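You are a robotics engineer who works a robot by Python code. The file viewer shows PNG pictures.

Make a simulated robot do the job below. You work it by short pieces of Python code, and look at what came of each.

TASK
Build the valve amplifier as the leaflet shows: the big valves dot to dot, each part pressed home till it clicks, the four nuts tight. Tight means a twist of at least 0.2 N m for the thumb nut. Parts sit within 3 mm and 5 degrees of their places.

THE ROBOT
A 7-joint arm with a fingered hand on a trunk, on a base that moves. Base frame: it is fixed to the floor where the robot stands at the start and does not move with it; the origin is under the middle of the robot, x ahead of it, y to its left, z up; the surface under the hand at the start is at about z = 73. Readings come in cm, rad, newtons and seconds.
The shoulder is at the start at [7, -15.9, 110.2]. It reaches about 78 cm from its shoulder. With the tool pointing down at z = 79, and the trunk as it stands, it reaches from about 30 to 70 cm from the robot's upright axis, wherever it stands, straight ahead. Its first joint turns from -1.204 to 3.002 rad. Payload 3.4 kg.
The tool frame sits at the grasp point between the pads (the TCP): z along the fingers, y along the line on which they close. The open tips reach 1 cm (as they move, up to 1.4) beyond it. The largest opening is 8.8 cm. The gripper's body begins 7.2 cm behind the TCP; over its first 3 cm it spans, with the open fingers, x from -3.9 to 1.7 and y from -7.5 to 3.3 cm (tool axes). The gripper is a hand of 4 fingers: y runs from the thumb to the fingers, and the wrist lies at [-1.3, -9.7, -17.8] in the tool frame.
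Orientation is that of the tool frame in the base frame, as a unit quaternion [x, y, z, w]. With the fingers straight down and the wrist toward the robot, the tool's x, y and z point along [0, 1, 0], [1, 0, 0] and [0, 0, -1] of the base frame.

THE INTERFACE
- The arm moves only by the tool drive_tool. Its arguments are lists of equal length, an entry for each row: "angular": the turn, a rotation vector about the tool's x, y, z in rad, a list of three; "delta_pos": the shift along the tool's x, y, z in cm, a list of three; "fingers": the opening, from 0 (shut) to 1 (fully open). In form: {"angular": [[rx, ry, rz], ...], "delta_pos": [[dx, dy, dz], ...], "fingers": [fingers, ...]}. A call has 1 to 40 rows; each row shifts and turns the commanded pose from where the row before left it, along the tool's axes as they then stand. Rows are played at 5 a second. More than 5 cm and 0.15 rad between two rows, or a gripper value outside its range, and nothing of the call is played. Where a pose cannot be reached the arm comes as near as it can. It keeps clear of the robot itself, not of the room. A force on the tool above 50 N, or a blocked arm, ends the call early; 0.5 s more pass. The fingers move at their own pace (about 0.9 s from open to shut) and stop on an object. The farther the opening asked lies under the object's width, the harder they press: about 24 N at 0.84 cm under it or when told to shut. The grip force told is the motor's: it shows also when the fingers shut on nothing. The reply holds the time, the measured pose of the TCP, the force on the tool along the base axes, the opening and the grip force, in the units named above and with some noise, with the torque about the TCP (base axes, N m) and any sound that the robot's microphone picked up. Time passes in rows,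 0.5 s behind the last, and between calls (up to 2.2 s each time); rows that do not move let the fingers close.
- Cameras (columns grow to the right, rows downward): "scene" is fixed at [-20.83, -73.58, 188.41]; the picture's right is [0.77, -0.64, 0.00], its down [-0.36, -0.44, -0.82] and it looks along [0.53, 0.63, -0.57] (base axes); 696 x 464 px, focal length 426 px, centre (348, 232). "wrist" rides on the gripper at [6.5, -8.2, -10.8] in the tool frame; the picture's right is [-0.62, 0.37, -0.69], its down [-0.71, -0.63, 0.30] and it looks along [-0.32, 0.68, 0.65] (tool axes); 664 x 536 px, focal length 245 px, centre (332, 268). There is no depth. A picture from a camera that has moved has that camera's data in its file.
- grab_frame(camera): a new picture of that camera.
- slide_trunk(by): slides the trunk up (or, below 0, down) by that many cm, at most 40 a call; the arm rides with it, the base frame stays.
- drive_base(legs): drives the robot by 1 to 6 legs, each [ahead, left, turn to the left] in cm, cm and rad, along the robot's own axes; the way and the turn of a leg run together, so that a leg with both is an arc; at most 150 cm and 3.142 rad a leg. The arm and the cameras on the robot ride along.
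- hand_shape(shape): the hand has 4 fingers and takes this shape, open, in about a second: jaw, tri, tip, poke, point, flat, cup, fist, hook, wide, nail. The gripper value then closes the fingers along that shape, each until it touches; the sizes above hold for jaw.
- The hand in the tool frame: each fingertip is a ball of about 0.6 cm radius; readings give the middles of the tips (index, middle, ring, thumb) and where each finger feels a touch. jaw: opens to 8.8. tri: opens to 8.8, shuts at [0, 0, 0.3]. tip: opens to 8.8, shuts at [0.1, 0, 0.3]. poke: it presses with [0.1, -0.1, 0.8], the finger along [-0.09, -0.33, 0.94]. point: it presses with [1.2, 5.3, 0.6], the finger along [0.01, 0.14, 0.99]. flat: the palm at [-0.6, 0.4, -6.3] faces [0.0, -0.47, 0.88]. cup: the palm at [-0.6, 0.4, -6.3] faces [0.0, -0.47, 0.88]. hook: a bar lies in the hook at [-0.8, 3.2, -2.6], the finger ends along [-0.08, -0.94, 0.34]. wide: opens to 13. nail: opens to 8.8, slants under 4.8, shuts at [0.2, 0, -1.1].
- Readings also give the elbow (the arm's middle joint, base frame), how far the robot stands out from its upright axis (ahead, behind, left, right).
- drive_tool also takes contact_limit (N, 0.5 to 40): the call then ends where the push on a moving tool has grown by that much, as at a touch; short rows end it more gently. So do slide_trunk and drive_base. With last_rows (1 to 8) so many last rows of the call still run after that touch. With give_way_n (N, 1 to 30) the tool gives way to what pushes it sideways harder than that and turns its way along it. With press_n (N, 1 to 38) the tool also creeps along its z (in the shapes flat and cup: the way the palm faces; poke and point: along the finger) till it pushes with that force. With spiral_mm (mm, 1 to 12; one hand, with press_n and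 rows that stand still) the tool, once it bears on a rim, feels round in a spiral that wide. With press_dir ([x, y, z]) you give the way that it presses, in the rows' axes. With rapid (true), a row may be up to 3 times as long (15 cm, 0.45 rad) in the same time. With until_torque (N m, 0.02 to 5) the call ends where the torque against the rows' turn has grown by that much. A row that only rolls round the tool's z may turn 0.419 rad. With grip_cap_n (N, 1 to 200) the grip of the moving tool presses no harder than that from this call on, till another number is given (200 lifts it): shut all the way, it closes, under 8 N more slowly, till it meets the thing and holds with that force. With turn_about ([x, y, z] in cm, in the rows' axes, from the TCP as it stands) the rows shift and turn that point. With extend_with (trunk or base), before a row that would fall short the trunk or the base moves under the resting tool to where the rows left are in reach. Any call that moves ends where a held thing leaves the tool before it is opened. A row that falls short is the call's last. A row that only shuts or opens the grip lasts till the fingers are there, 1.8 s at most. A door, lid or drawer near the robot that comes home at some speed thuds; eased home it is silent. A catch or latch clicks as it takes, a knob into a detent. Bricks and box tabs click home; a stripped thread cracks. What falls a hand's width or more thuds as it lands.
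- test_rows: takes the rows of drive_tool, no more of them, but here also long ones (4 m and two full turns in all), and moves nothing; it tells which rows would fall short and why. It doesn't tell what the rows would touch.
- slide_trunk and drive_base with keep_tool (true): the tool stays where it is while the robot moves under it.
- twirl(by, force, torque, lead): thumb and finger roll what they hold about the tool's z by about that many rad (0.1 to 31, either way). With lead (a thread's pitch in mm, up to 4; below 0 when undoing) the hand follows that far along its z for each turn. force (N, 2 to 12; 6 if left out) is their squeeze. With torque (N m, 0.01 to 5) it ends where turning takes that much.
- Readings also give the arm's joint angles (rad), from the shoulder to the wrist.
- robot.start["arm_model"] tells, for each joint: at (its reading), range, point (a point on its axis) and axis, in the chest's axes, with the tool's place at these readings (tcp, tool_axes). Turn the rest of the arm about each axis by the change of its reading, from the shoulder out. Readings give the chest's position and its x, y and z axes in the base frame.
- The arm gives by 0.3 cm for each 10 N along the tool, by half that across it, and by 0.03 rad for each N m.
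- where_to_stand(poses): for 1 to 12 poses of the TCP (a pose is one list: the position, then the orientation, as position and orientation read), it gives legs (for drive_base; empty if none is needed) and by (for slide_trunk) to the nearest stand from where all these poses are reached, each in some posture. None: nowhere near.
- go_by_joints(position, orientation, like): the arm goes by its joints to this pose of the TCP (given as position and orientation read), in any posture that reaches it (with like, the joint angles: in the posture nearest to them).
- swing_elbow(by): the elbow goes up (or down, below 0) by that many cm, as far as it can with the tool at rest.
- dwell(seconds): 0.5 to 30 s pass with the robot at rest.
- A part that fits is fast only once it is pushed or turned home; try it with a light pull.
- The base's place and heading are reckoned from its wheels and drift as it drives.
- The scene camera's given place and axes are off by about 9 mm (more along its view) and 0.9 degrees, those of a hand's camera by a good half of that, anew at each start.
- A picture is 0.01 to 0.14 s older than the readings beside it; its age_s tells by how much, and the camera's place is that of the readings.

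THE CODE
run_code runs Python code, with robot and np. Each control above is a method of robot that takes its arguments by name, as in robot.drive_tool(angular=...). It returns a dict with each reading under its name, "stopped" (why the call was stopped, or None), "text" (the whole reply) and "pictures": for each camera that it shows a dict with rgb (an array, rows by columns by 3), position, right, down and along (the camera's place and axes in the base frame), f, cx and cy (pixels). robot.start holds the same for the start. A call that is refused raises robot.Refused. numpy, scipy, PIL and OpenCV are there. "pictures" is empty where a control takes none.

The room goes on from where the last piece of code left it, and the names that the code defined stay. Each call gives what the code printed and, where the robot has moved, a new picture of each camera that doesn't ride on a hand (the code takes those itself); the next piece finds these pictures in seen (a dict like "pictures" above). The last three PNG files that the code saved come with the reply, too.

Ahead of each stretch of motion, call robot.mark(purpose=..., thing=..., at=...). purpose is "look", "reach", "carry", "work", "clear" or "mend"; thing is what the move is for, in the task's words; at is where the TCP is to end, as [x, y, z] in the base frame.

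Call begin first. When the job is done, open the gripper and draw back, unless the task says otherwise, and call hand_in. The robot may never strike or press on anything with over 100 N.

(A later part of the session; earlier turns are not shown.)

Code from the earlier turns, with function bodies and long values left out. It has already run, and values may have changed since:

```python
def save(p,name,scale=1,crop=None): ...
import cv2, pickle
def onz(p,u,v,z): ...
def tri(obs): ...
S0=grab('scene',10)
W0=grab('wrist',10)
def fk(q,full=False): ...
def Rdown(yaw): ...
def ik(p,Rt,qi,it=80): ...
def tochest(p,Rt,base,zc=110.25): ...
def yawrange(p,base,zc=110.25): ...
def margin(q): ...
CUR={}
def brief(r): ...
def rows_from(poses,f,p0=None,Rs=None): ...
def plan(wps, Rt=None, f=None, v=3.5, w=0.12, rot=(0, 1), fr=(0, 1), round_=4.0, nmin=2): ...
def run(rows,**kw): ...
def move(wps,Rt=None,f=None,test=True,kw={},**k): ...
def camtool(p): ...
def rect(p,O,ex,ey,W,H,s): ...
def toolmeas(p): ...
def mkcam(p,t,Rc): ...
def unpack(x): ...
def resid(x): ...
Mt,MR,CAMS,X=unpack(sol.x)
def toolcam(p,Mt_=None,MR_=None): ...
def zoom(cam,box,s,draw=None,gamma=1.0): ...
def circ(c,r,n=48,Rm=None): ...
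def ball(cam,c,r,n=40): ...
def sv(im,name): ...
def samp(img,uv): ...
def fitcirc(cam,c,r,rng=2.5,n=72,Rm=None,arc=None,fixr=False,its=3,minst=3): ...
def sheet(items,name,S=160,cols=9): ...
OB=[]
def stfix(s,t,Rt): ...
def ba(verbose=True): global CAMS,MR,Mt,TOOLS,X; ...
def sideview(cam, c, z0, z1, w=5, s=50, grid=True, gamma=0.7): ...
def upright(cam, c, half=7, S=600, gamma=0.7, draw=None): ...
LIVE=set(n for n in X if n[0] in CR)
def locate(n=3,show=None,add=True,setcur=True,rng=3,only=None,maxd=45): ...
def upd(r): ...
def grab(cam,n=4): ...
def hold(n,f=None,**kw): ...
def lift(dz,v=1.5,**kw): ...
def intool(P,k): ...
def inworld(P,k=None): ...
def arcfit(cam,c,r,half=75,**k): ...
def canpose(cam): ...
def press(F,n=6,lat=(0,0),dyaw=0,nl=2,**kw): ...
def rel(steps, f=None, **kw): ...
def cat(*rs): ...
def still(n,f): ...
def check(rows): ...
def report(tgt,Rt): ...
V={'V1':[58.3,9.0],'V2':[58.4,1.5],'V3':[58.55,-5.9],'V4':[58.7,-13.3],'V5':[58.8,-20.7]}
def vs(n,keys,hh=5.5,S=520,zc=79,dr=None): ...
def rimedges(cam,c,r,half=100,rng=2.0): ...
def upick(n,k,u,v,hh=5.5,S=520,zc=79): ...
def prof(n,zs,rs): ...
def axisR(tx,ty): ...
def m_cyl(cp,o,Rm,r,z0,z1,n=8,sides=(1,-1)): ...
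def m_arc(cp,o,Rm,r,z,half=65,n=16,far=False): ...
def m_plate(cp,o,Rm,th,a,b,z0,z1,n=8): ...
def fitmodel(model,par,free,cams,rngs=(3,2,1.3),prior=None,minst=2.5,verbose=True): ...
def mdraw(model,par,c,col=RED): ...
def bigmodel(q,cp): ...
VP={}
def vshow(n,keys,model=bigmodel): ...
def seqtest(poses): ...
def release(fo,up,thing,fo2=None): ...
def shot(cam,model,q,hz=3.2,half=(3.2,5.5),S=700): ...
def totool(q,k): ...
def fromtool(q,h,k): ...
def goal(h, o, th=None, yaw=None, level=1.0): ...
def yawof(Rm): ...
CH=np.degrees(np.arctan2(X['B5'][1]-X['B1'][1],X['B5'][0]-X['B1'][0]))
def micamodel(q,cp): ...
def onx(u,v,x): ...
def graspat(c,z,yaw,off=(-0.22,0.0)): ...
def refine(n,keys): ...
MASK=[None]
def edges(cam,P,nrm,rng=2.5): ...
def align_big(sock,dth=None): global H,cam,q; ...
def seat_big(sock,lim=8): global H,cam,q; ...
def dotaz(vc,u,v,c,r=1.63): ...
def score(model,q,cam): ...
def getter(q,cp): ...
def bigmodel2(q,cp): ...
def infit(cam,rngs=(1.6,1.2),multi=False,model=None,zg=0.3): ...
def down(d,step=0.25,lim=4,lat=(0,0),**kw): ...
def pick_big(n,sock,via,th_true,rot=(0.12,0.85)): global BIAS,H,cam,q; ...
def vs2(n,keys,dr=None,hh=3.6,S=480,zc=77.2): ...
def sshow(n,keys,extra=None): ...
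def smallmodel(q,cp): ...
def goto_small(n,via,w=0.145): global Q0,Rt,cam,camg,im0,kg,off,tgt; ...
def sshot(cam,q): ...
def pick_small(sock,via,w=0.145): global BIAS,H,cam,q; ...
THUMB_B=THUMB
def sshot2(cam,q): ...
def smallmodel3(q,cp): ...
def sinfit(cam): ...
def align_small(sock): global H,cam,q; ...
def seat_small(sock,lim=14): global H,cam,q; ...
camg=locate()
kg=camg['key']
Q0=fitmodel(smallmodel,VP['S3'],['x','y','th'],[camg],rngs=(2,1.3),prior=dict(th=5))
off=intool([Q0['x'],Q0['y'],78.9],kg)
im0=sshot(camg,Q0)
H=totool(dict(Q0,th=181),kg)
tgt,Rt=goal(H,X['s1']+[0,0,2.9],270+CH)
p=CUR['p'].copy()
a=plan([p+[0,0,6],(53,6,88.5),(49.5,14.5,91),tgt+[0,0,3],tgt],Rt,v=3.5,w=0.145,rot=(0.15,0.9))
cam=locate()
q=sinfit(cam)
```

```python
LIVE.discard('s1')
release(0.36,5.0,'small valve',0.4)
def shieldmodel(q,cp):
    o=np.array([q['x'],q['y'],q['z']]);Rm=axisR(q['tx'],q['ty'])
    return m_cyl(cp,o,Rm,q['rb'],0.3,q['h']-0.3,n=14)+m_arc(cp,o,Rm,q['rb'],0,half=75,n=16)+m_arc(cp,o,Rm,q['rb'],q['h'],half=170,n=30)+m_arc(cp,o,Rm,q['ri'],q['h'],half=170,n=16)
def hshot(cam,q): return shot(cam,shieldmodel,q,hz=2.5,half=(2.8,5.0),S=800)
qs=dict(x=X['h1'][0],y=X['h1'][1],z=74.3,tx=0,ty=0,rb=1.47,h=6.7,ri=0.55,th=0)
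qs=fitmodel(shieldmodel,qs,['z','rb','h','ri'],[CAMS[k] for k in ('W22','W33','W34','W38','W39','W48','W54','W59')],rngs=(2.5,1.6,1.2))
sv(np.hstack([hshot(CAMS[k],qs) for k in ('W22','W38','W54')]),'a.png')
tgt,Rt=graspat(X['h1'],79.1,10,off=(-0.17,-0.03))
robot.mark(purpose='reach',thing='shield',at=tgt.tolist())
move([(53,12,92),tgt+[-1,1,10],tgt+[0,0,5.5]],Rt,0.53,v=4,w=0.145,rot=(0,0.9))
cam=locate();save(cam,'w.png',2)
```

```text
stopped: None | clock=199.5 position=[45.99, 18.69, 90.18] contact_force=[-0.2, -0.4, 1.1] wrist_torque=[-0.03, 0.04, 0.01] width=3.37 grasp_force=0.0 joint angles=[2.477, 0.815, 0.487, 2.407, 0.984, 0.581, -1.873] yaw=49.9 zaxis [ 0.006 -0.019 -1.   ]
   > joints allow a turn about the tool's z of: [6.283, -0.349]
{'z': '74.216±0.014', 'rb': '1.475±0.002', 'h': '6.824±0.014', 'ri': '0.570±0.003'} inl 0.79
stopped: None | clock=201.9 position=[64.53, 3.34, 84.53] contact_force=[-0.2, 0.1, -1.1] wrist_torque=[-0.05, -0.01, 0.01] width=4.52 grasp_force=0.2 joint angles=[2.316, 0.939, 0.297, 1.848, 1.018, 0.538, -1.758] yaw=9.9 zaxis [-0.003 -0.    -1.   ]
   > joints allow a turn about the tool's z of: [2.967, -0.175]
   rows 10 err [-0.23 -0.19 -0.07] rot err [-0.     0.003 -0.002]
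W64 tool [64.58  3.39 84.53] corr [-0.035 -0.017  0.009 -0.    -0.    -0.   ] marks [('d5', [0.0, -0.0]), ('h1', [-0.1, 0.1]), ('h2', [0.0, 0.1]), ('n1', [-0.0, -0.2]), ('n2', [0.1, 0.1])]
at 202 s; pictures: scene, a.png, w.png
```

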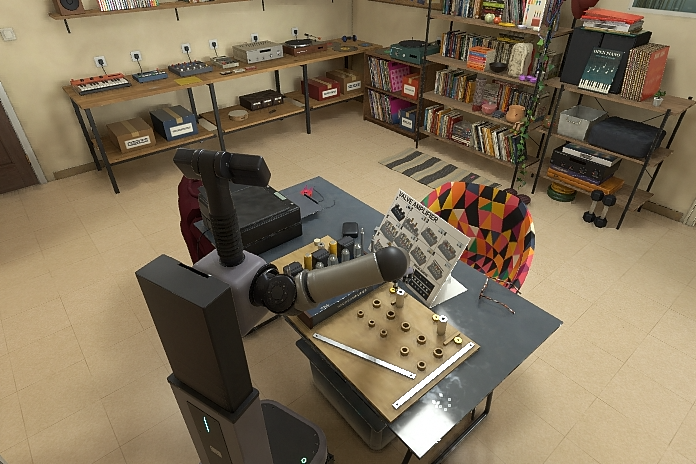

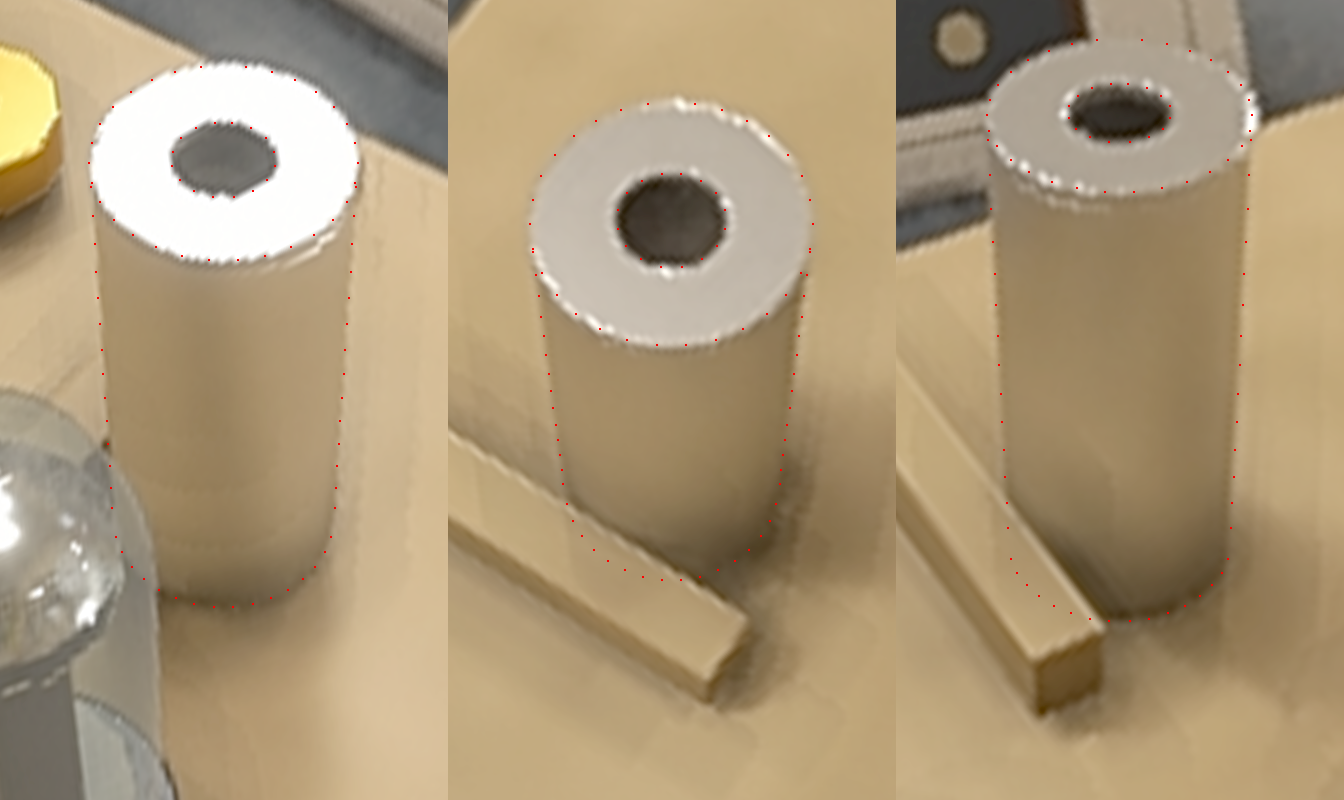

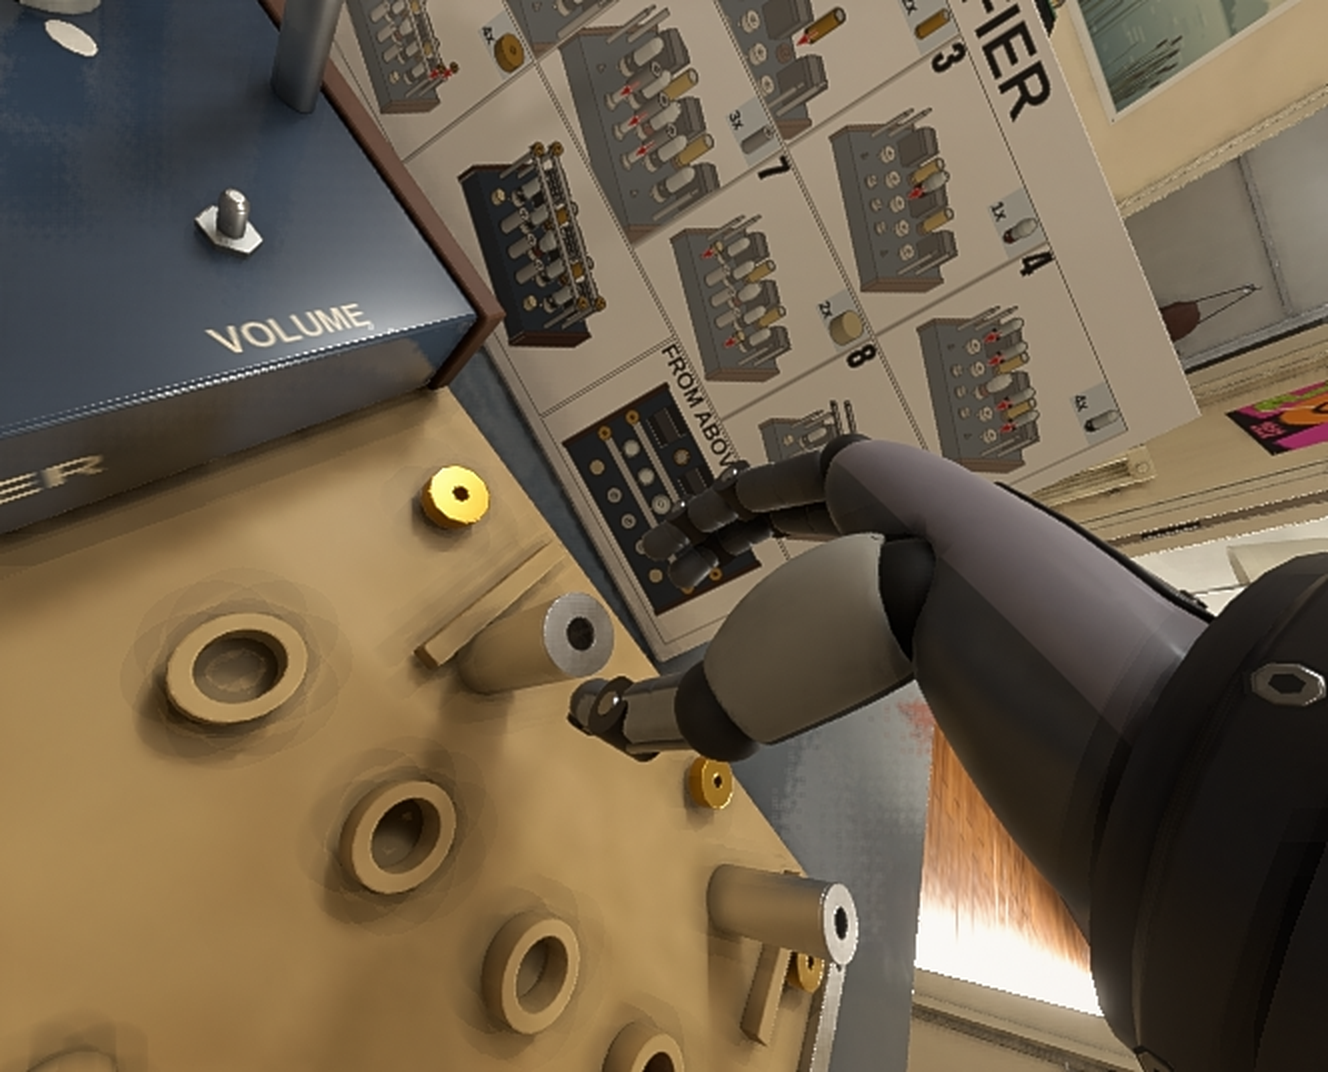

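```python
def pick_shield(n,sock,via,yaw=50,rot=(0.15,0.9)):
    global camg,kg,Q0,H,cam,q,im0,BIAS
    BIAS=0
    camg=locate();kg=camg['key']
    Q0=fitmodel(shieldmodel,dict(qs,x=X[n][0],y=X[n][1]),['x','y'],[camg],rngs=(2,1.3));off=intool([Q0['x'],Q0['y'],78.8],kg);print('offset',off);im0=hshot(camg,Q0)
    assert np.linalg.norm(off[:2]-[-0.17,-0.03])<0.3
    H=totool(Q0,kg);hold(2,0.0,grip_cap_n=16);LIVE.discard(n)
    if via is None: return
    tgt,Rt=goal(H,np.r_[X[sock][:2],88.3],yaw=yaw);print(tgt)
    robot.mark(purpose='carry',thing='shield',at=(tgt-[0,0,7.6]).tolist())
    p=CUR['p'].copy()
    a=plan([p+[0,0,11]]+via+[tgt+[0,0,2.5],tgt],Rt,v=3.8,w=0.145,rot=rot);check(a);run(a);report(tgt,Rt)
    cam=locate();save(cam,'w.png',2);q=hinfit(cam);sv(np.hstack([im0,hshot(cam,q)]),'a.png')
def hinfit(cam,rngs=(3,2,1.2),free=['x','y','tx','ty']):
    k=cam['key'];MASK[0]=THUMB_B
    try: q=fitmodel(shieldmodel,fromtool(Q0,H,k),free,[cam],rngs=rngs,prior=dict(tx=0.03,ty=0.03,x=.2,y=.2,z=.15))
    finally: MASK[0]=None
    h=totool(q,k);print('base in tool',np.round(h[0],2),'was',np.round(H[0],2),'axis at grip',np.round(h[0]+h[1][:,2]*(h[0][2]-0.3),2),'z',q['z']);return q
move([tgt],Rt,0.53,v=2.2)
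pick_shield('h1','s1',[(56,12,95)])
```

```text
stopped: None | clock=203.1 position=[64.76, 3.73, 79.1] contact_force=[0.0, 0.0, 0.2] wrist_torque=[0.02, 0.02, -0.01] width=4.52 grasp_force=0.0 joint angles=[2.084, 0.922, 0.393, 1.765, 0.808, 0.506, -1.574] yaw=10.0 zaxis [-0.003 -0.    -1.   ]
   > joints allow a turn about the tool's z of: [2.618, -2.269]
   rows 4 err [-0.   0.2  0. ] rot err [-0.     0.003 -0.   ]
W65 tool [64.83  3.77 79.1 ] corr [ 0.013  0.039 -0.024 -0.     0.     0.   ] marks [('h2', [0.0, -0.1]), ('n1', [-0.2, 0.1]), ('n2', [-0.3, -0.1])]
{'x': '64.784±0.006', 'y': '3.351±0.005'} inl 0.58
offset [-0.40042988 -0.11414166  0.30275481]
stopped: None | clock=204.9 position=[64.75, 3.71, 79.09] contact_force=[0.1, -0.9, 0.0] wrist_torque=[0.02, 0.03, 0.01] width=1.85 grasp_force=15.8 joint angles=[2.084, 0.923, 0.393, 1.765, 0.806, 0.506, -1.574] yaw=10.0 zaxis [-0.003 -0.    -1.   ]
   > mean force: [0.06, -0.15, 0.12]
   > touch: [[0.49, 0.93, 0.25], [-0.76, 1.3, 0.28], -, [0.0, -1.3, 0.19]]
   > joints allow a turn about the tool's z of: [2.618, -2.269]
[45.42565199 18.89769009 93.18564061]
stopped: None | clock=208.2 position=[45.4, 18.89, 93.17] contact_force=[-0.3, -0.4, 1.1] wrist_torque=[-0.03, 0.0, 0.01] width=1.82 grasp_force=16.4 joint angles=[2.627, 0.791, 0.447, 2.429, 1.138, 0.529, -1.943] yaw=50.0 zaxis [ 0.006 -0.    -1.   ]
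   > touch: [[0.53, 0.9, 0.26], [-0.71, 1.34, 0.3], -, [-0.15, -1.46, 0.15]]
   > joints allow a turn about the tool's z of: [6.283, -0.175]
   err [-0.03 -0.01 -0.02] rot err [ 0.003 -0.008  0.   ]
W66 tool [45.45 18.81 93.15] corr [-0.005 -0.031 -0.012  0.     0.    -0.001] marks [('d1', [-0.1, -0.1]), ('d2', [0.0, -0.0]), ('d3', [0.6, 0.5]), ('d5', [-0.1, 1.1]), ('h3', [0.0, -0.0]), ('n1', [-0.3, -0.2])]
{'x': '45.782±0.010', 'y': '18.472±0.008', 'tx': '0.027±0.002', 'ty': '-0.003±0.002'} inl 0.63
base in tool [-0.45 -0.06  4.89] was [-0.4  -0.1   4.89] axis at grip [-0.57  0.02  0.3 ] z 88.26205535835766
at 208 s; pictures: scene, w.png, a.png
```

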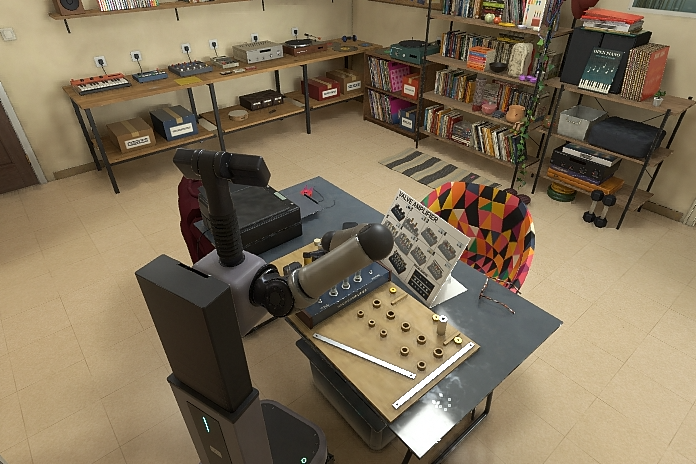

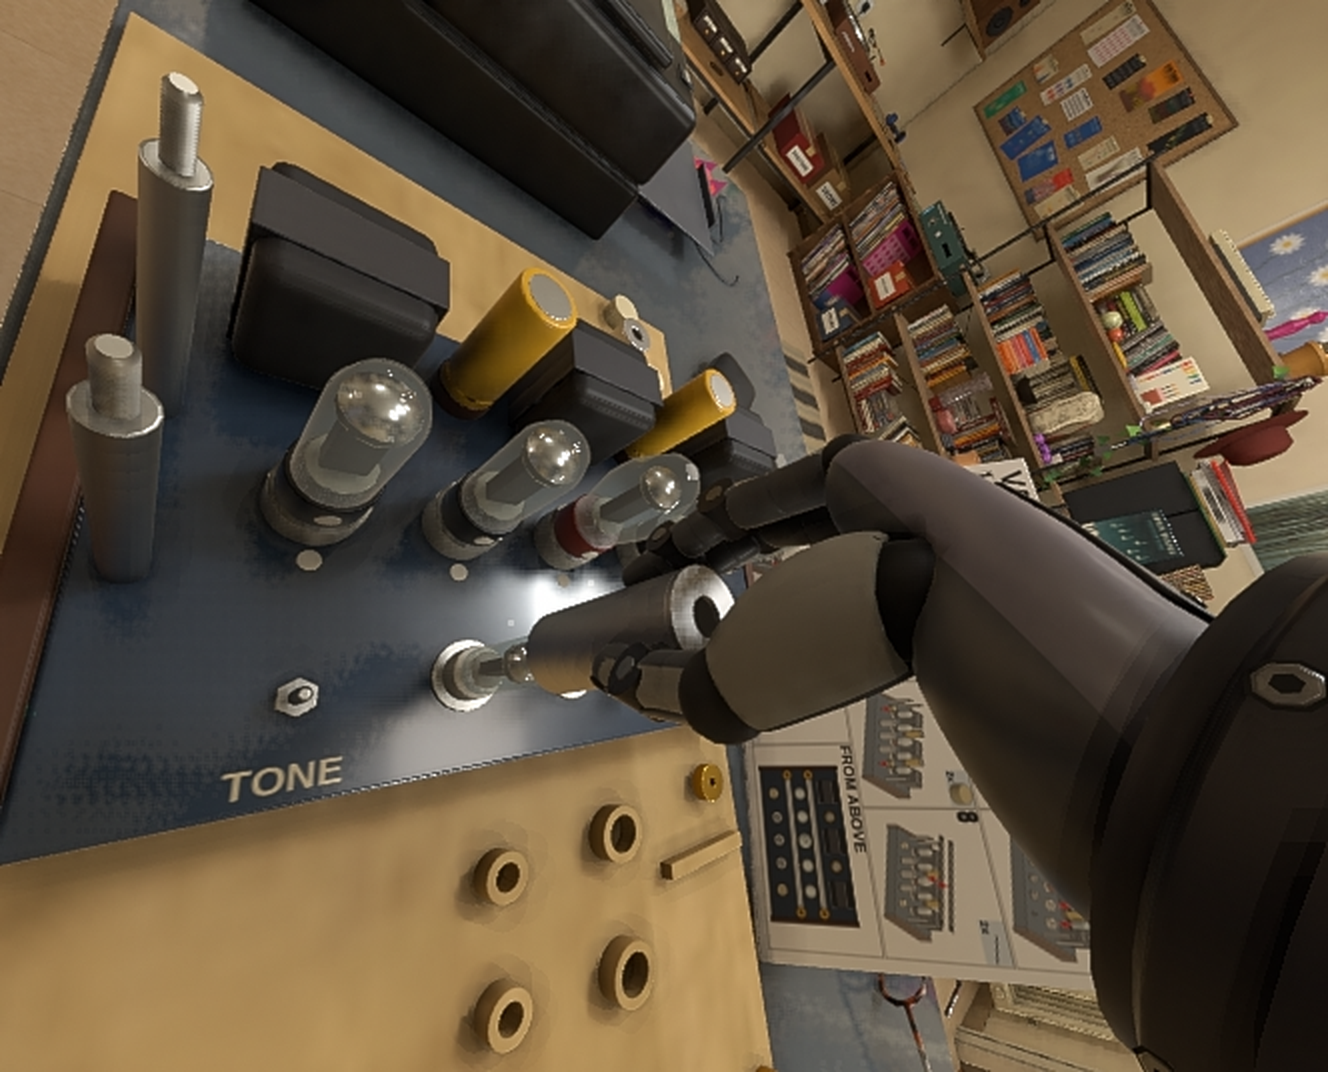

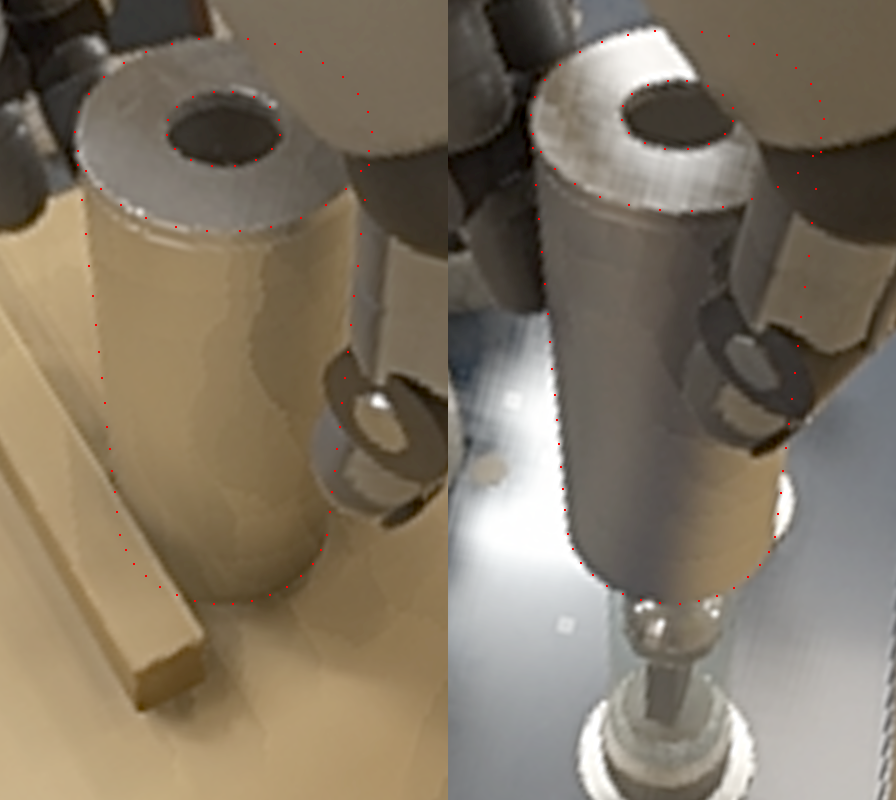

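```python
OB[:]=[o for o in OB if not(o[0]==cam['key'] and o[1] in('d3','d5'))]
def flange(q,cp): return m_arc(cp,np.array([q['x'],q['y'],q['z']]),np.eye(3),q['r'],0,half=100,n=30)
fq=fitmodel(flange,dict(x=X['s2'][0],y=X['s2'][1],z=80.65,r=1.65),['z','r'],[CAMS[k] for k in ('W2','W19','W24','W25','W40','W45','W48','W50')],rngs=(2.5,1.6,1.2))
def flangeoff(cam,sock):
    f=fitmodel(flange,dict(x=X[sock][0],y=X[sock][1],z=fq['z'],r=fq['r']),['x','y'],[cam],rngs=(1.6,1.2),verbose=False);e=np.array([f['x'],f['y']])-X[sock][:2];print('flange seen off by',np.round(e,3));return e
flangeoff(cam,'s1')
def slide_shield(sock,zb=82.45):
    global H,cam,q
    H=totool(q,cam['key']);t1,Rt=goal(H,np.r_[X[sock][:2],87.4],yaw=yawof(CUR['R'])-0.5);tgt=t1-[0,0,87.4-zb]
    a=plan([t1,tgt],Rt,v=0.9,rot=(0,0.17),round_=0.3);check(a);run(a,contact_limit=3);report(tgt,Rt)
    cam=locate();q=hinfit(cam,rngs=(2,1.2));print('socket',X[sock]);e=flangeoff(cam,sock);sv(hshot(cam,q),'a.png');return e
e=slide_shield('s1')
```

```text
{'z': '80.736±0.007', 'r': '1.588±0.002'} inl 0.96
flange seen off by [0.029 0.009]
stopped: None | clock=211.3 position=[45.3, 18.83, 87.27] contact_force=[1.5, -0.2, -0.5] wrist_torque=[-0.03, 0.01, 0.03] width=1.86 grasp_force=16.1 joint angles=[2.335, 0.826, 0.513, 2.426, 0.726, 0.641, -1.693] yaw=49.5 zaxis [ 0.024 -0.005 -1.   ]
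   > touch: [[0.45, 0.83, 0.29], [-0.74, 1.31, 0.33], -, [0.16, -1.37, 0.18]]
   > joints allow a turn about the tool's z of: [5.585, -3.84]
   err [ 0.1  -0.08 -0.05] rot err [ 0.     0.009 -0.001]
W67 tool [45.21 18.93 87.28] corr [ 0.002  0.013 -0.013  0.    -0.     0.   ] marks [('d1', [0.0, 0.0]), ('d2', [-0.1, -0.0]), ('d3', [0.0, 0.1]), ('n1', [0.0, -0.3])]
{'x': '45.726±0.013', 'y': '18.521±0.009', 'tx': '-0.024±0.002', 'ty': '0.012±0.002'} inl 0.62
base in tool [-0.56 -0.03  4.89] was [-0.45 -0.06  4.89] axis at grip [-0.53 -0.01  0.3 ] z 82.40485702437672
socket [45.65839498 18.55182011 81.96676921]
flange seen off by [ 0.014 -0.013]
at 211 s; pictures: scene, a.png
```

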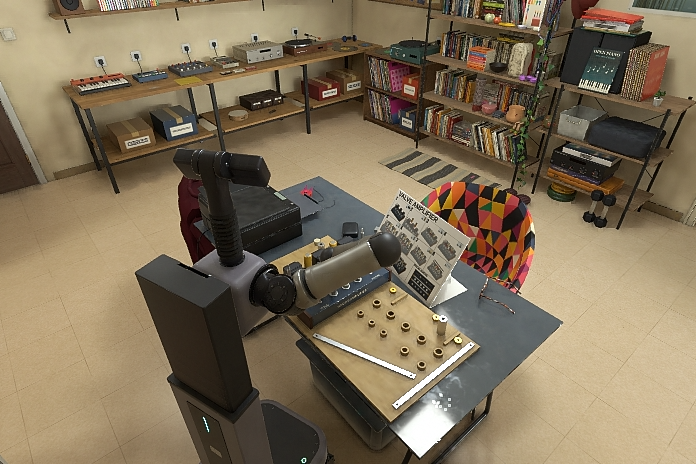

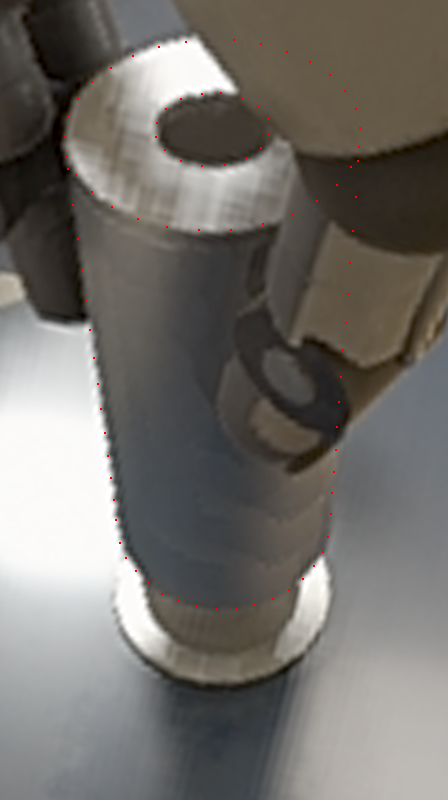

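```python
def seat_shield(sock,e,lim=13):
    global H,cam,q
    k=cam['key'];H=totool(q,k);gap=q['z']-80.74
    robot.mark(purpose='work',thing='shield',at=(CUR['p']-[0,0,gap]).tolist())
    r=down(gap+1.3,lim=lim,lat=X[sock][:2]+e-[q['x'],q['y']],grip_cap_n=20)
    cam=locate(add=False);q=hinfit(cam,rngs=(2.5,1.5,1.2));print('gap',q['z']-80.74)
    sv(hshot(cam,q),'a.png');return r
r=seat_shield('s1',e)
```

```text
stopped: stopped in row 12: the force on the tool changed by as much as was asked; the commanded pose now lies on the row's line, as far along as the tool got | clock=214.2 position=[45.15, 19.01, 85.5] contact_force=[0.5, -0.5, 4.0] wrist_torque=[-0.03, 0.03, 0.01] width=1.76 grasp_force=20.5 joint angles=[2.231, 0.841, 0.541, 2.41, 0.621, 0.672, -1.653] yaw=49.6 zaxis [ 0.032 -0.001 -0.999]
   > touch: [[0.53, 0.88, 0.3], [-0.79, 1.21, 0.31], -, [-0.07, -1.42, 0.17]]
   > joints allow a turn about the tool's z of: [5.585, -3.84]
   > heard: snap
   > stopped in row 12: the force on the tool changed by as much as was asked; the commanded pose now lies on the row's line, as far along as the tool got
W68 tool [45.18 19.01 85.51] corr [ 0.027 -0.06   0.006  0.    -0.     0.   ] marks [('d1', [0.0, 0.1]), ('d2', [-0.2, 0.4]), ('d3', [1.5, -0.8]), ('n1', [-0.6, 0.1])]
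{'x': '45.787±0.010', 'y': '18.577±0.008', 'tx': '-0.002±0.002', 'ty': '0.009±0.002'} inl 0.66
base in tool [-0.62 -0.03  4.89] was [-0.56 -0.03  4.89] axis at grip [-0.7   0.09  0.3 ] z 80.64125538310566
gap -0.09874461689433645
at 214 s; pictures: scene, a.png
```

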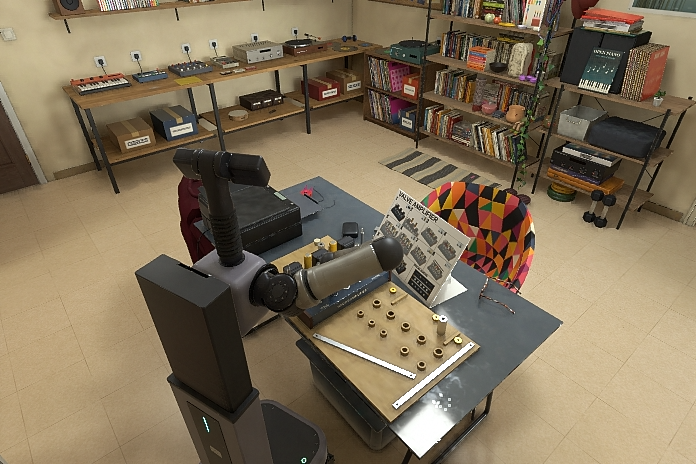

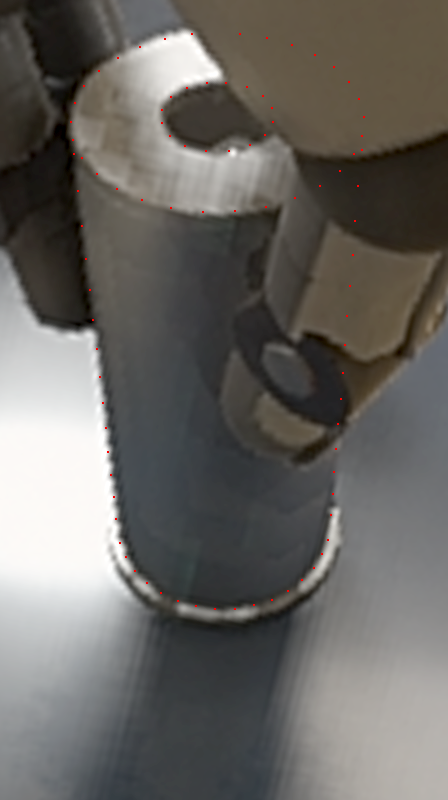

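```python
release(0.48,5.0,'shield')
tgt,Rt=graspat(X['h2'],79.1,-10,off=(-0.08,-0.03))
robot.mark(purpose='reach',thing='shield',at=tgt.tolist())
move([(52,10,91.5),tgt+[-1,2,9],tgt+[0,0,4.5]],Rt,0.53,v=4.2,w=0.145,rot=(0,0.9))
cam=locate()
move([tgt],Rt,0.53,v=2.2)
pick_shield('h2','s2',[(58,5,95)],yaw=45)
```

```text
stopped: None | clock=216.7 position=[45.18, 19.04, 90.54] contact_force=[-0.6, 0.7, 0.1] wrist_torque=[-0.01, 0.02, 0.01] width=4.2 grasp_force=0.2 joint angles=[2.48, 0.81, 0.49, 2.447, 0.887, 0.604, -1.768] yaw=49.6 zaxis [ 0.03 -0.   -1.  ]
   > joints allow a turn about the tool's z of: [6.283, -3.84]
stopped: None | clock=219.9 position=[66.62, -15.18, 83.8] contact_force=[0.8, 0.0, 0.3] wrist_torque=[-0.02, 0.01, 0.01] width=4.54 grasp_force=0.0 joint angles=[2.538, 0.972, -0.204, 1.637, 1.196, 0.316, -1.778] yaw=-10.1 zaxis [-0.002 -0.004 -1.   ]
   > joints allow a turn about the tool's z of: [2.269, -0.175]
   rows 14 err [-0.11 -0.18  0.2 ] rot err [-0.004  0.002 -0.002]
W69 tool [ 66.59 -15.16  83.83] corr [-0.048  0.01  -0.014  0.     0.     0.   ] marks [('h2', [-0.0, 0.2]), ('n2', [-0.4, -0.3])]
stopped: None | clock=221.2 position=[66.82, -15.13, 78.89] contact_force=[-0.4, 0.3, -0.3] wrist_torque=[0.0, 0.02, 0.0] width=4.54 grasp_force=0.0 joint angles=[2.318, 1.072, -0.016, 1.564, 0.977, 0.342, -1.639] yaw=-10.1 zaxis [-0.    -0.003 -1.   ]
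   > joints allow a turn about the tool's z of: [2.094, -1.571]
   rows 4 err [ 0.09 -0.13 -0.21] rot err [-0.003  0.    -0.002]
W70 tool [ 66.81 -15.04  78.96] corr [-0.009  0.005 -0.007 -0.     0.     0.   ] marks [('n2', [-0.2, 0.1])]
{'x': '66.697±0.006', 'y': '-15.086±0.006'} inl 0.78
offset [-0.06803471 -0.10573951  0.1626226 ]
stopped: None | clock=223.4 position=[66.78, -15.15, 78.92] contact_force=[0.8, 0.4, 0.6] wrist_torque=[0.03, 0.0, -0.01] width=1.99 grasp_force=16.4 joint angles=[2.321, 1.073, -0.017, 1.566, 0.976, 0.342, -1.641] yaw=-10.1 zaxis [-0.    -0.003 -1.   ]
   > mean force: [-0.14, -0.1, 0.22]
   > touch: [[0.7, 1.28, 0.32], [-0.63, 1.19, 0.32], -, [0.0, -1.42, 0.21]]
   > joints allow a turn about the tool's z of: [2.094, -1.571]
[51.4850285  18.79503948 93.04587937]
stopped: None | clock=227.1 position=[51.3, 18.83, 93.27] contact_force=[0.7, 0.2, -0.1] wrist_torque=[0.0, 0.02, 0.03] width=1.96 grasp_force=16.5 joint angles=[2.639, 0.578, 0.321, 2.231, 1.243, 0.328, -1.925] yaw=45.1 zaxis [ 0.006 -0.007 -1.   ]
   > touch: [[0.68, 1.31, 0.35], [-0.48, 1.21, 0.34], -, [0.06, -1.47, 0.18]]
   > joints allow a turn about the tool's z of: [6.283, 0.0]
   err [-0.19  0.03  0.22] rot err [-0.004 -0.004  0.001]
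W71 tool [51.36 18.84 93.38] corr [ 0.063  0.008  0.028  0.    -0.    -0.001] marks [('d1', [-0.0, -0.1]), ('d2', [0.0, -0.0]), ('d3', [0.1, -0.0]), ('d4', [0.1, 0.3]), ('h3', [-0.1, -0.0]), ('n1', [-0.3, -0.1])]
{'x': '51.215±0.011', 'y': '18.883±0.007', 'tx': '0.007±0.002', 'ty': '0.006±0.002'} inl 0.73
base in tool [ 0.18 -0.08  4.74] was [-0.05 -0.1   4.75] axis at grip [ 0.13 -0.04  0.3 ] z 88.63013608775837
at 227 s; pictures: scene, w.png, a.png
```

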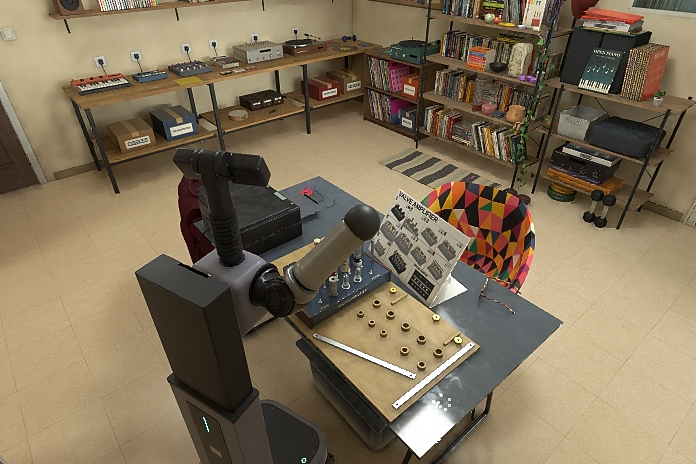

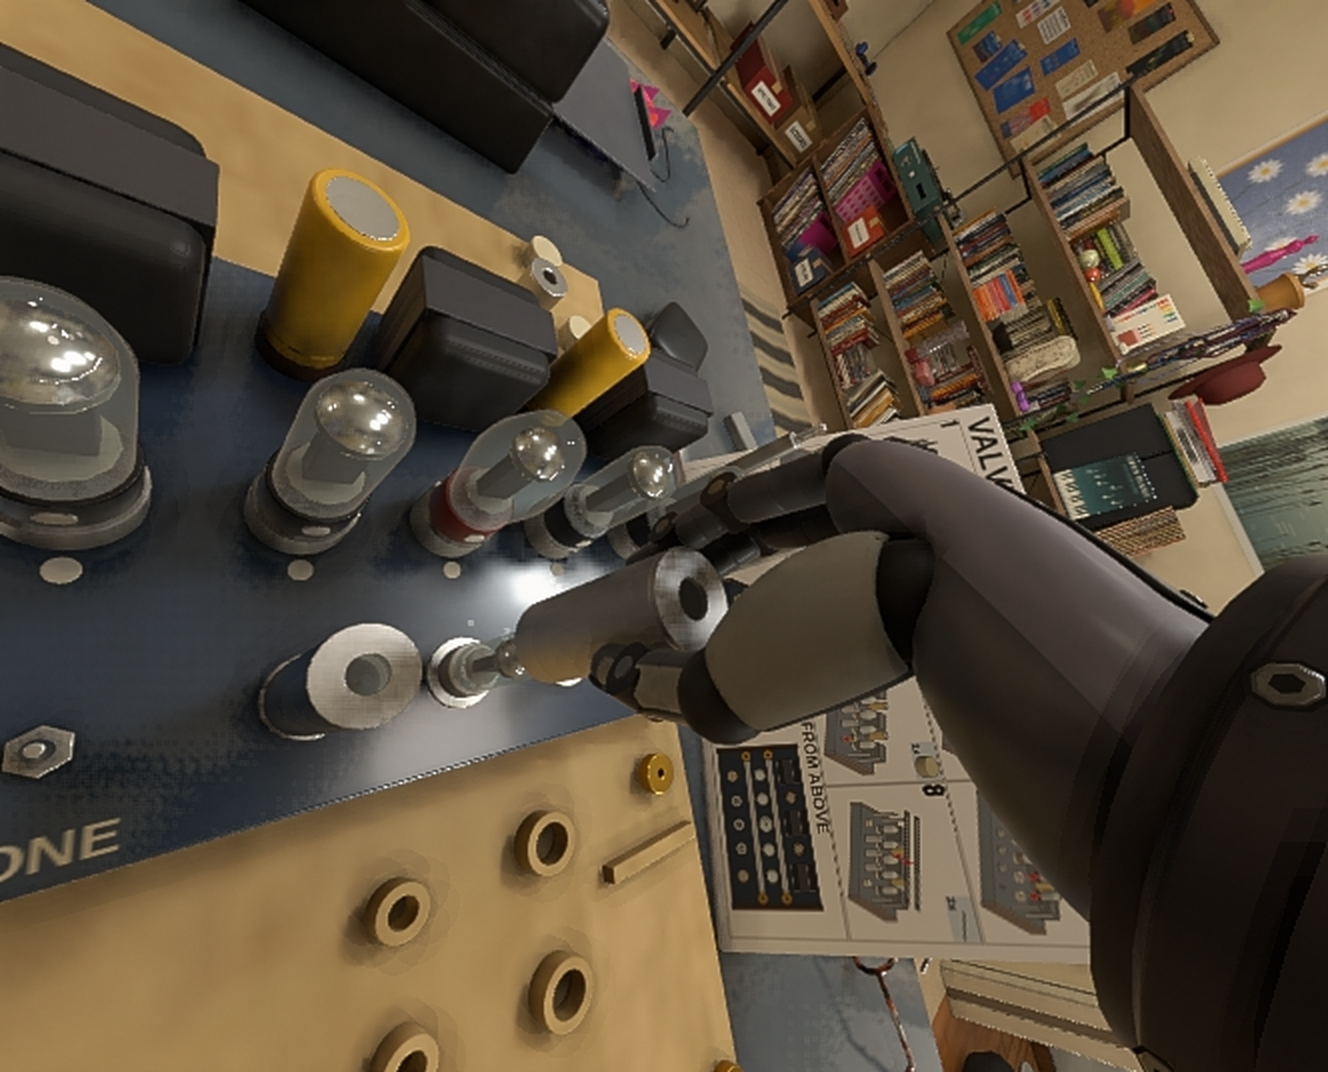

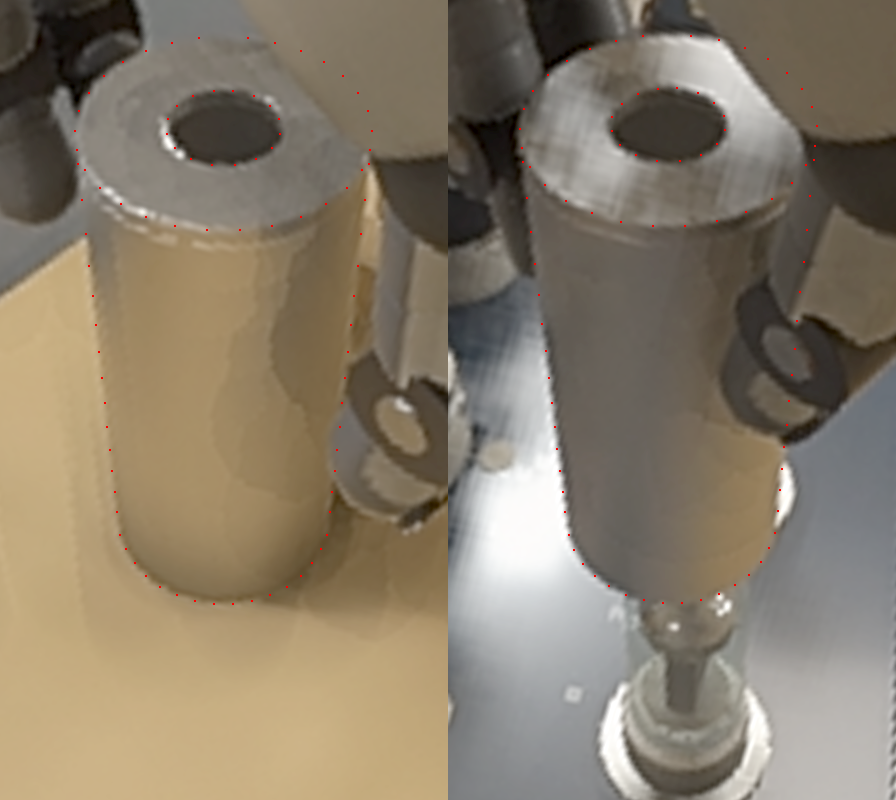

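```python
e=slide_shield('s2')
assert CUR['r']['stopped'] is None and np.linalg.norm(X['s2'][:2]+e-[q['x'],q['y']])<0.2
r=seat_shield('s2',e)
```

```text
stopped: None | clock=230.3 position=[51.62, 18.63, 86.95] contact_force=[-0.3, 0.8, -0.6] wrist_torque=[0.0, -0.01, -0.02] width=1.96 grasp_force=15.7 joint angles=[2.347, 0.728, 0.436, 2.21, 0.817, 0.473, -1.696] yaw=44.5 zaxis [ 0.01   0.004 -1.   ]
   > touch: [[0.6, 1.24, 0.29], [-0.46, 1.21, 0.42], -, [0.11, -1.41, 0.18]]
   > joints allow a turn about the tool's z of: [6.283, -3.491]
   err [ 0.04  0.03 -0.25] rot err [ 0.005  0.002 -0.001]
W72 tool [51.6  18.64 87.01] corr [-0.003 -0.001 -0.029  0.     0.     0.   ] marks [('d2', [0.0, -0.1]), ('d3', [-0.1, 0.1]), ('d4', [0.0, 0.1]), ('n1', [-0.2, -0.2])]
{'x': '51.430±0.016', 'y': '18.791±0.009', 'tx': '0.010±0.002', 'ty': '-0.017±0.002'} inl 0.68
base in tool [ 0.25 -0.06  4.74] was [ 0.18 -0.08  4.74] axis at grip [ 0.14 -0.04  0.3 ] z 82.26332064588115
socket [51.45870556 18.67165656 81.96651888]
flange seen off by [ 0.065 -0.007]
stopped: stopped in row 13: the force on the tool changed by as much as was asked; the commanded pose now lies on the row's line, as far along as the tool got | clock=233.4 position=[51.68, 18.68, 85.38] contact_force=[-1.2, -1.3, 3.8] wrist_torque=[-0.02, 0.0, 0.01] width=2.02 grasp_force=19.9 joint angles=[2.278, 0.742, 0.454, 2.192, 0.74, 0.485, -1.658] yaw=44.6 zaxis [ 0.011  0.006 -1.   ]
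   > touch: [[0.56, 1.34, 0.35], [-0.49, 1.15, 0.39], -, [-0.06, -1.45, 0.21]]
   > joints allow a turn about the tool's z of: [6.283, -3.491]
   > heard: snap
   > stopped in row 13: the force on the tool changed by as much as was asked; the commanded pose now lies on the row's line, as far along as the tool got
W73 tool [51.63 18.62 85.39] corr [-0.059 -0.039 -0.012 -0.    -0.     0.   ] marks [('d2', [-0.2, 0.1]), ('d3', [0.0, 0.0]), ('d4', [0.1, -0.0]), ('n1', [-0.0, -0.1])]
{'x': '51.561±0.023', 'y': '18.705±0.009', 'tx': '0.012±0.003', 'ty': '-0.000±0.002'} inl 0.62
base in tool [ 0.13 -0.04  4.74] was [ 0.25 -0.06  4.74] axis at grip [0.07 0.04 0.3 ] z 80.64459742558235
gap -0.09540257441764766
at 233 s; pictures: scene, a.png
```

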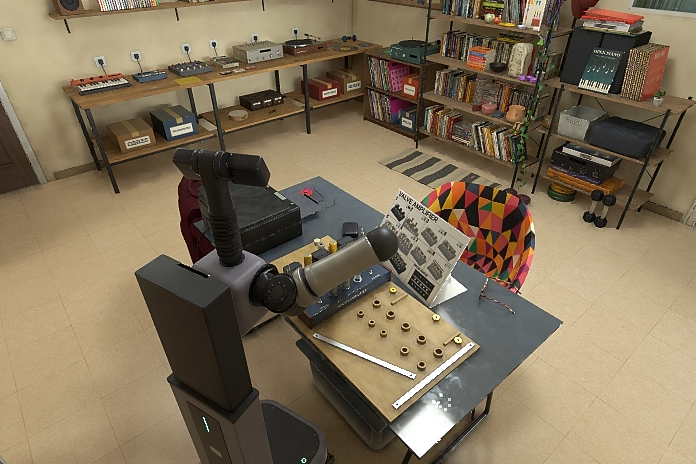

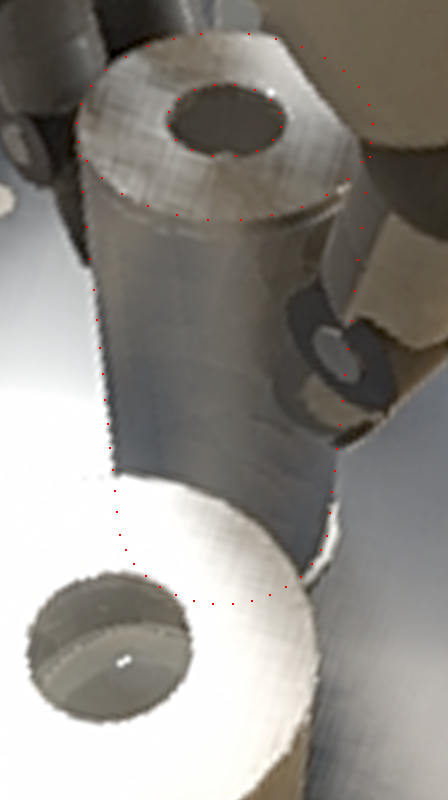

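```python
c=CAMS['W45']
for uv in [(130,635),(200,560),(270,490),(340,425),(420,335),(460,262)]: print(uv,np.round(onz(c,uv[0]/2,uv[1]/2,0.5),1))
print('scene',[np.round(onz(S0,u,v,0.5),1) for u,v in [(244,382),(255,400),(266,415),(276,428)]])
print('base corner',[np.round(onz(c,u/2,v/2,z),1) for u,v,z in [(120,590,25),(135,590,5),(60,535,25)]])
print('printer',[np.round(onz(c,u/2,v/2,73.1),1) for u,v in [(560,247),(760,452)]])
ba(False)
for n in ('h3','k1','k2','n1','n2','n3','n4'): print(n,np.round(X[n],2))
def ikq(p,y,base,zc,qi=None):
    q,e=ik(*tochest(p,Rdown(y),base,zc),np.array(CUR['r']['joint angles']) if qi is None else qi,80);pts=fk(q,True)[2]
    return ('%.2f'%margin(q) if e<5e-3 else 'no'),np.round(q,2)
for base in [(6,24,0.354),(8,24,0.354),(6,27,0.354)]:
    print(base)
    for p,y in [((59.4,45.2,79),15),((66.1,46.9,75.5),15),((63.3,54,75.5),25),((57.3,18.8,85),30),((57.3,18.8,93),30),((63.3,18.9,82),20),((39.6,18.4,82),-30)]: print('  ',p,y,*ikq(p,y,base,110.25))
```

```text
(130, 635) [19.9 33.4  0.5]
(200, 560) [19.8 46.3  0.5]
(270, 490) [20.2 61.7  0.5]
(340, 425) [21.3 80.4  0.5]
(420, 335) [ 20.9 112.9   0.5]
(460, 262) [ 16.2 142.9   0.5]
scene [array([25.3, 66.1,  0.5]), array([24.5, 53.3,  0.5]), array([24.6, 42.8,  0.5]), array([24.7, 34.1,  0.5])]
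base corner [array([19.1, 33.6, 25. ]), array([17.2, 38.1,  5. ]), array([12.1, 36.3, 25. ])]
printer [array([31.5, 66. , 73.1]), array([63.3, 66.7, 73.1])]
mount [-0.3773 -0.0882  0.1677  0.0047  0.004  -0.0065] sd [0.0206 0.0225 0.0715 0.0008 0.0007 0.0007] cost 66.0 n 696 stances {0: array([-0.085,  0.004,  0.004])}
outliers []
h3 [59.34 45.24 81.05]
k1 [66.05 46.93 76.23]
k2 [63.29 53.99 76.23]
n1 [67.74 10.03 75.58]
n2 [ 69.84 -10.    75.57]
n3 [ 67.67 -21.68  75.58]
n4 [68.77 41.52 75.58]
(6, 24, 0.354)
   (59.4, 45.2, 79) 15 0.59 [ 1.77  0.19  0.83  1.48  1.05  0.84 -1.38]
   (66.1, 46.9, 75.5) 15 0.44 [ 1.6   0.04  0.77  0.99  1.29  0.67 -1.69]
   (63.3, 54, 75.5) 25 0.27 [ 1.52 -0.13  0.82  0.77  1.42  0.63 -1.96]
   (57.3, 18.8, 85) 30 0.37 [ 2.52  0.94  0.12  2.14  0.82  0.42 -1.78]
   (57.3, 18.8, 93) 30 0.14 [ 2.82  0.6  -0.09  2.18  1.34  0.18 -2.02]
   (63.3, 18.9, 82) 20 0.63 [ 2.23  0.86  0.31  1.89  0.84  0.44 -1.64]
   (39.6, 18.4, 82) -30 no [ 2.2   0.47  0.42  2.51  0.96  1.35 -0.12]
(8, 24, 0.354)
   (59.4, 45.2, 79) 15 0.60 [ 1.77  0.2   0.85  1.56  1.    0.9  -1.32]
   (66.1, 46.9, 75.5) 15 0.47 [ 1.63  0.07  0.79  1.11  1.18  0.71 -1.58]
   (63.3, 54, 75.5) 25 0.30 [ 1.56 -0.11  0.82  0.91  1.31  0.66 -1.81]
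   (57.3, 18.8, 85) 30 0.29 [ 2.56  1.    0.1   2.22  0.78  0.49 -1.77]
   (57.3, 18.8, 93) 30 0.08 [ 2.89  0.71 -0.07  2.26  1.25  0.29 -1.99]
   (63.3, 18.9, 82) 20 0.54 [ 2.26  0.92  0.31  1.97  0.78  0.51 -1.61]
   (39.6, 18.4, 82) -30 no [ 2.2   0.39  0.43  2.51  0.98  1.35 -0.01]
(6, 27, 0.354)
   (59.4, 45.2, 79) 15 0.68 [ 1.8   0.28  0.81  1.59  0.99  0.84 -1.35]
   (66.1, 46.9, 75.5) 15 0.53 [ 1.65  0.13  0.74  1.14  1.2   0.64 -1.61]
   (63.3, 54, 75.5) 25 0.37 [ 1.6  -0.03  0.76  0.98  1.32  0.59 -1.81]
   (57.3, 18.8, 85) 30 0.33 [ 2.63  0.97 -0.03  2.14  0.84  0.35 -1.85]
   (57.3, 18.8, 93) 30 0.12 [ 2.85  0.48 -0.25  2.18  1.37 -0.02 -2.04]
   (63.3, 18.9, 82) 20 0.62 [ 2.3   0.91  0.22  1.89  0.84  0.39 -1.7 ]
   (39.6, 18.4, 82) -30 no [ 2.26  0.66  0.28  2.51  0.8   1.4  -0.22]
at 233 s; pictures: none, as the robot has not moved
```

```python
Sn=grab('scene',6)
sv(np.hstack([zoom(S0,(220,350,360,464),5,gamma=0.7),zoom(Sn,(220,350,360,464),5,gamma=0.7)]),'a.png')
sv(np.hstack([zoom(CAMS['W45'],(0,190,170,380),4,gamma=0.6),zoom(W0,(0,346,170,536),4,gamma=0.6)]),'b.png')
```

```text
at 233 s; pictures: a.png, b.png
```

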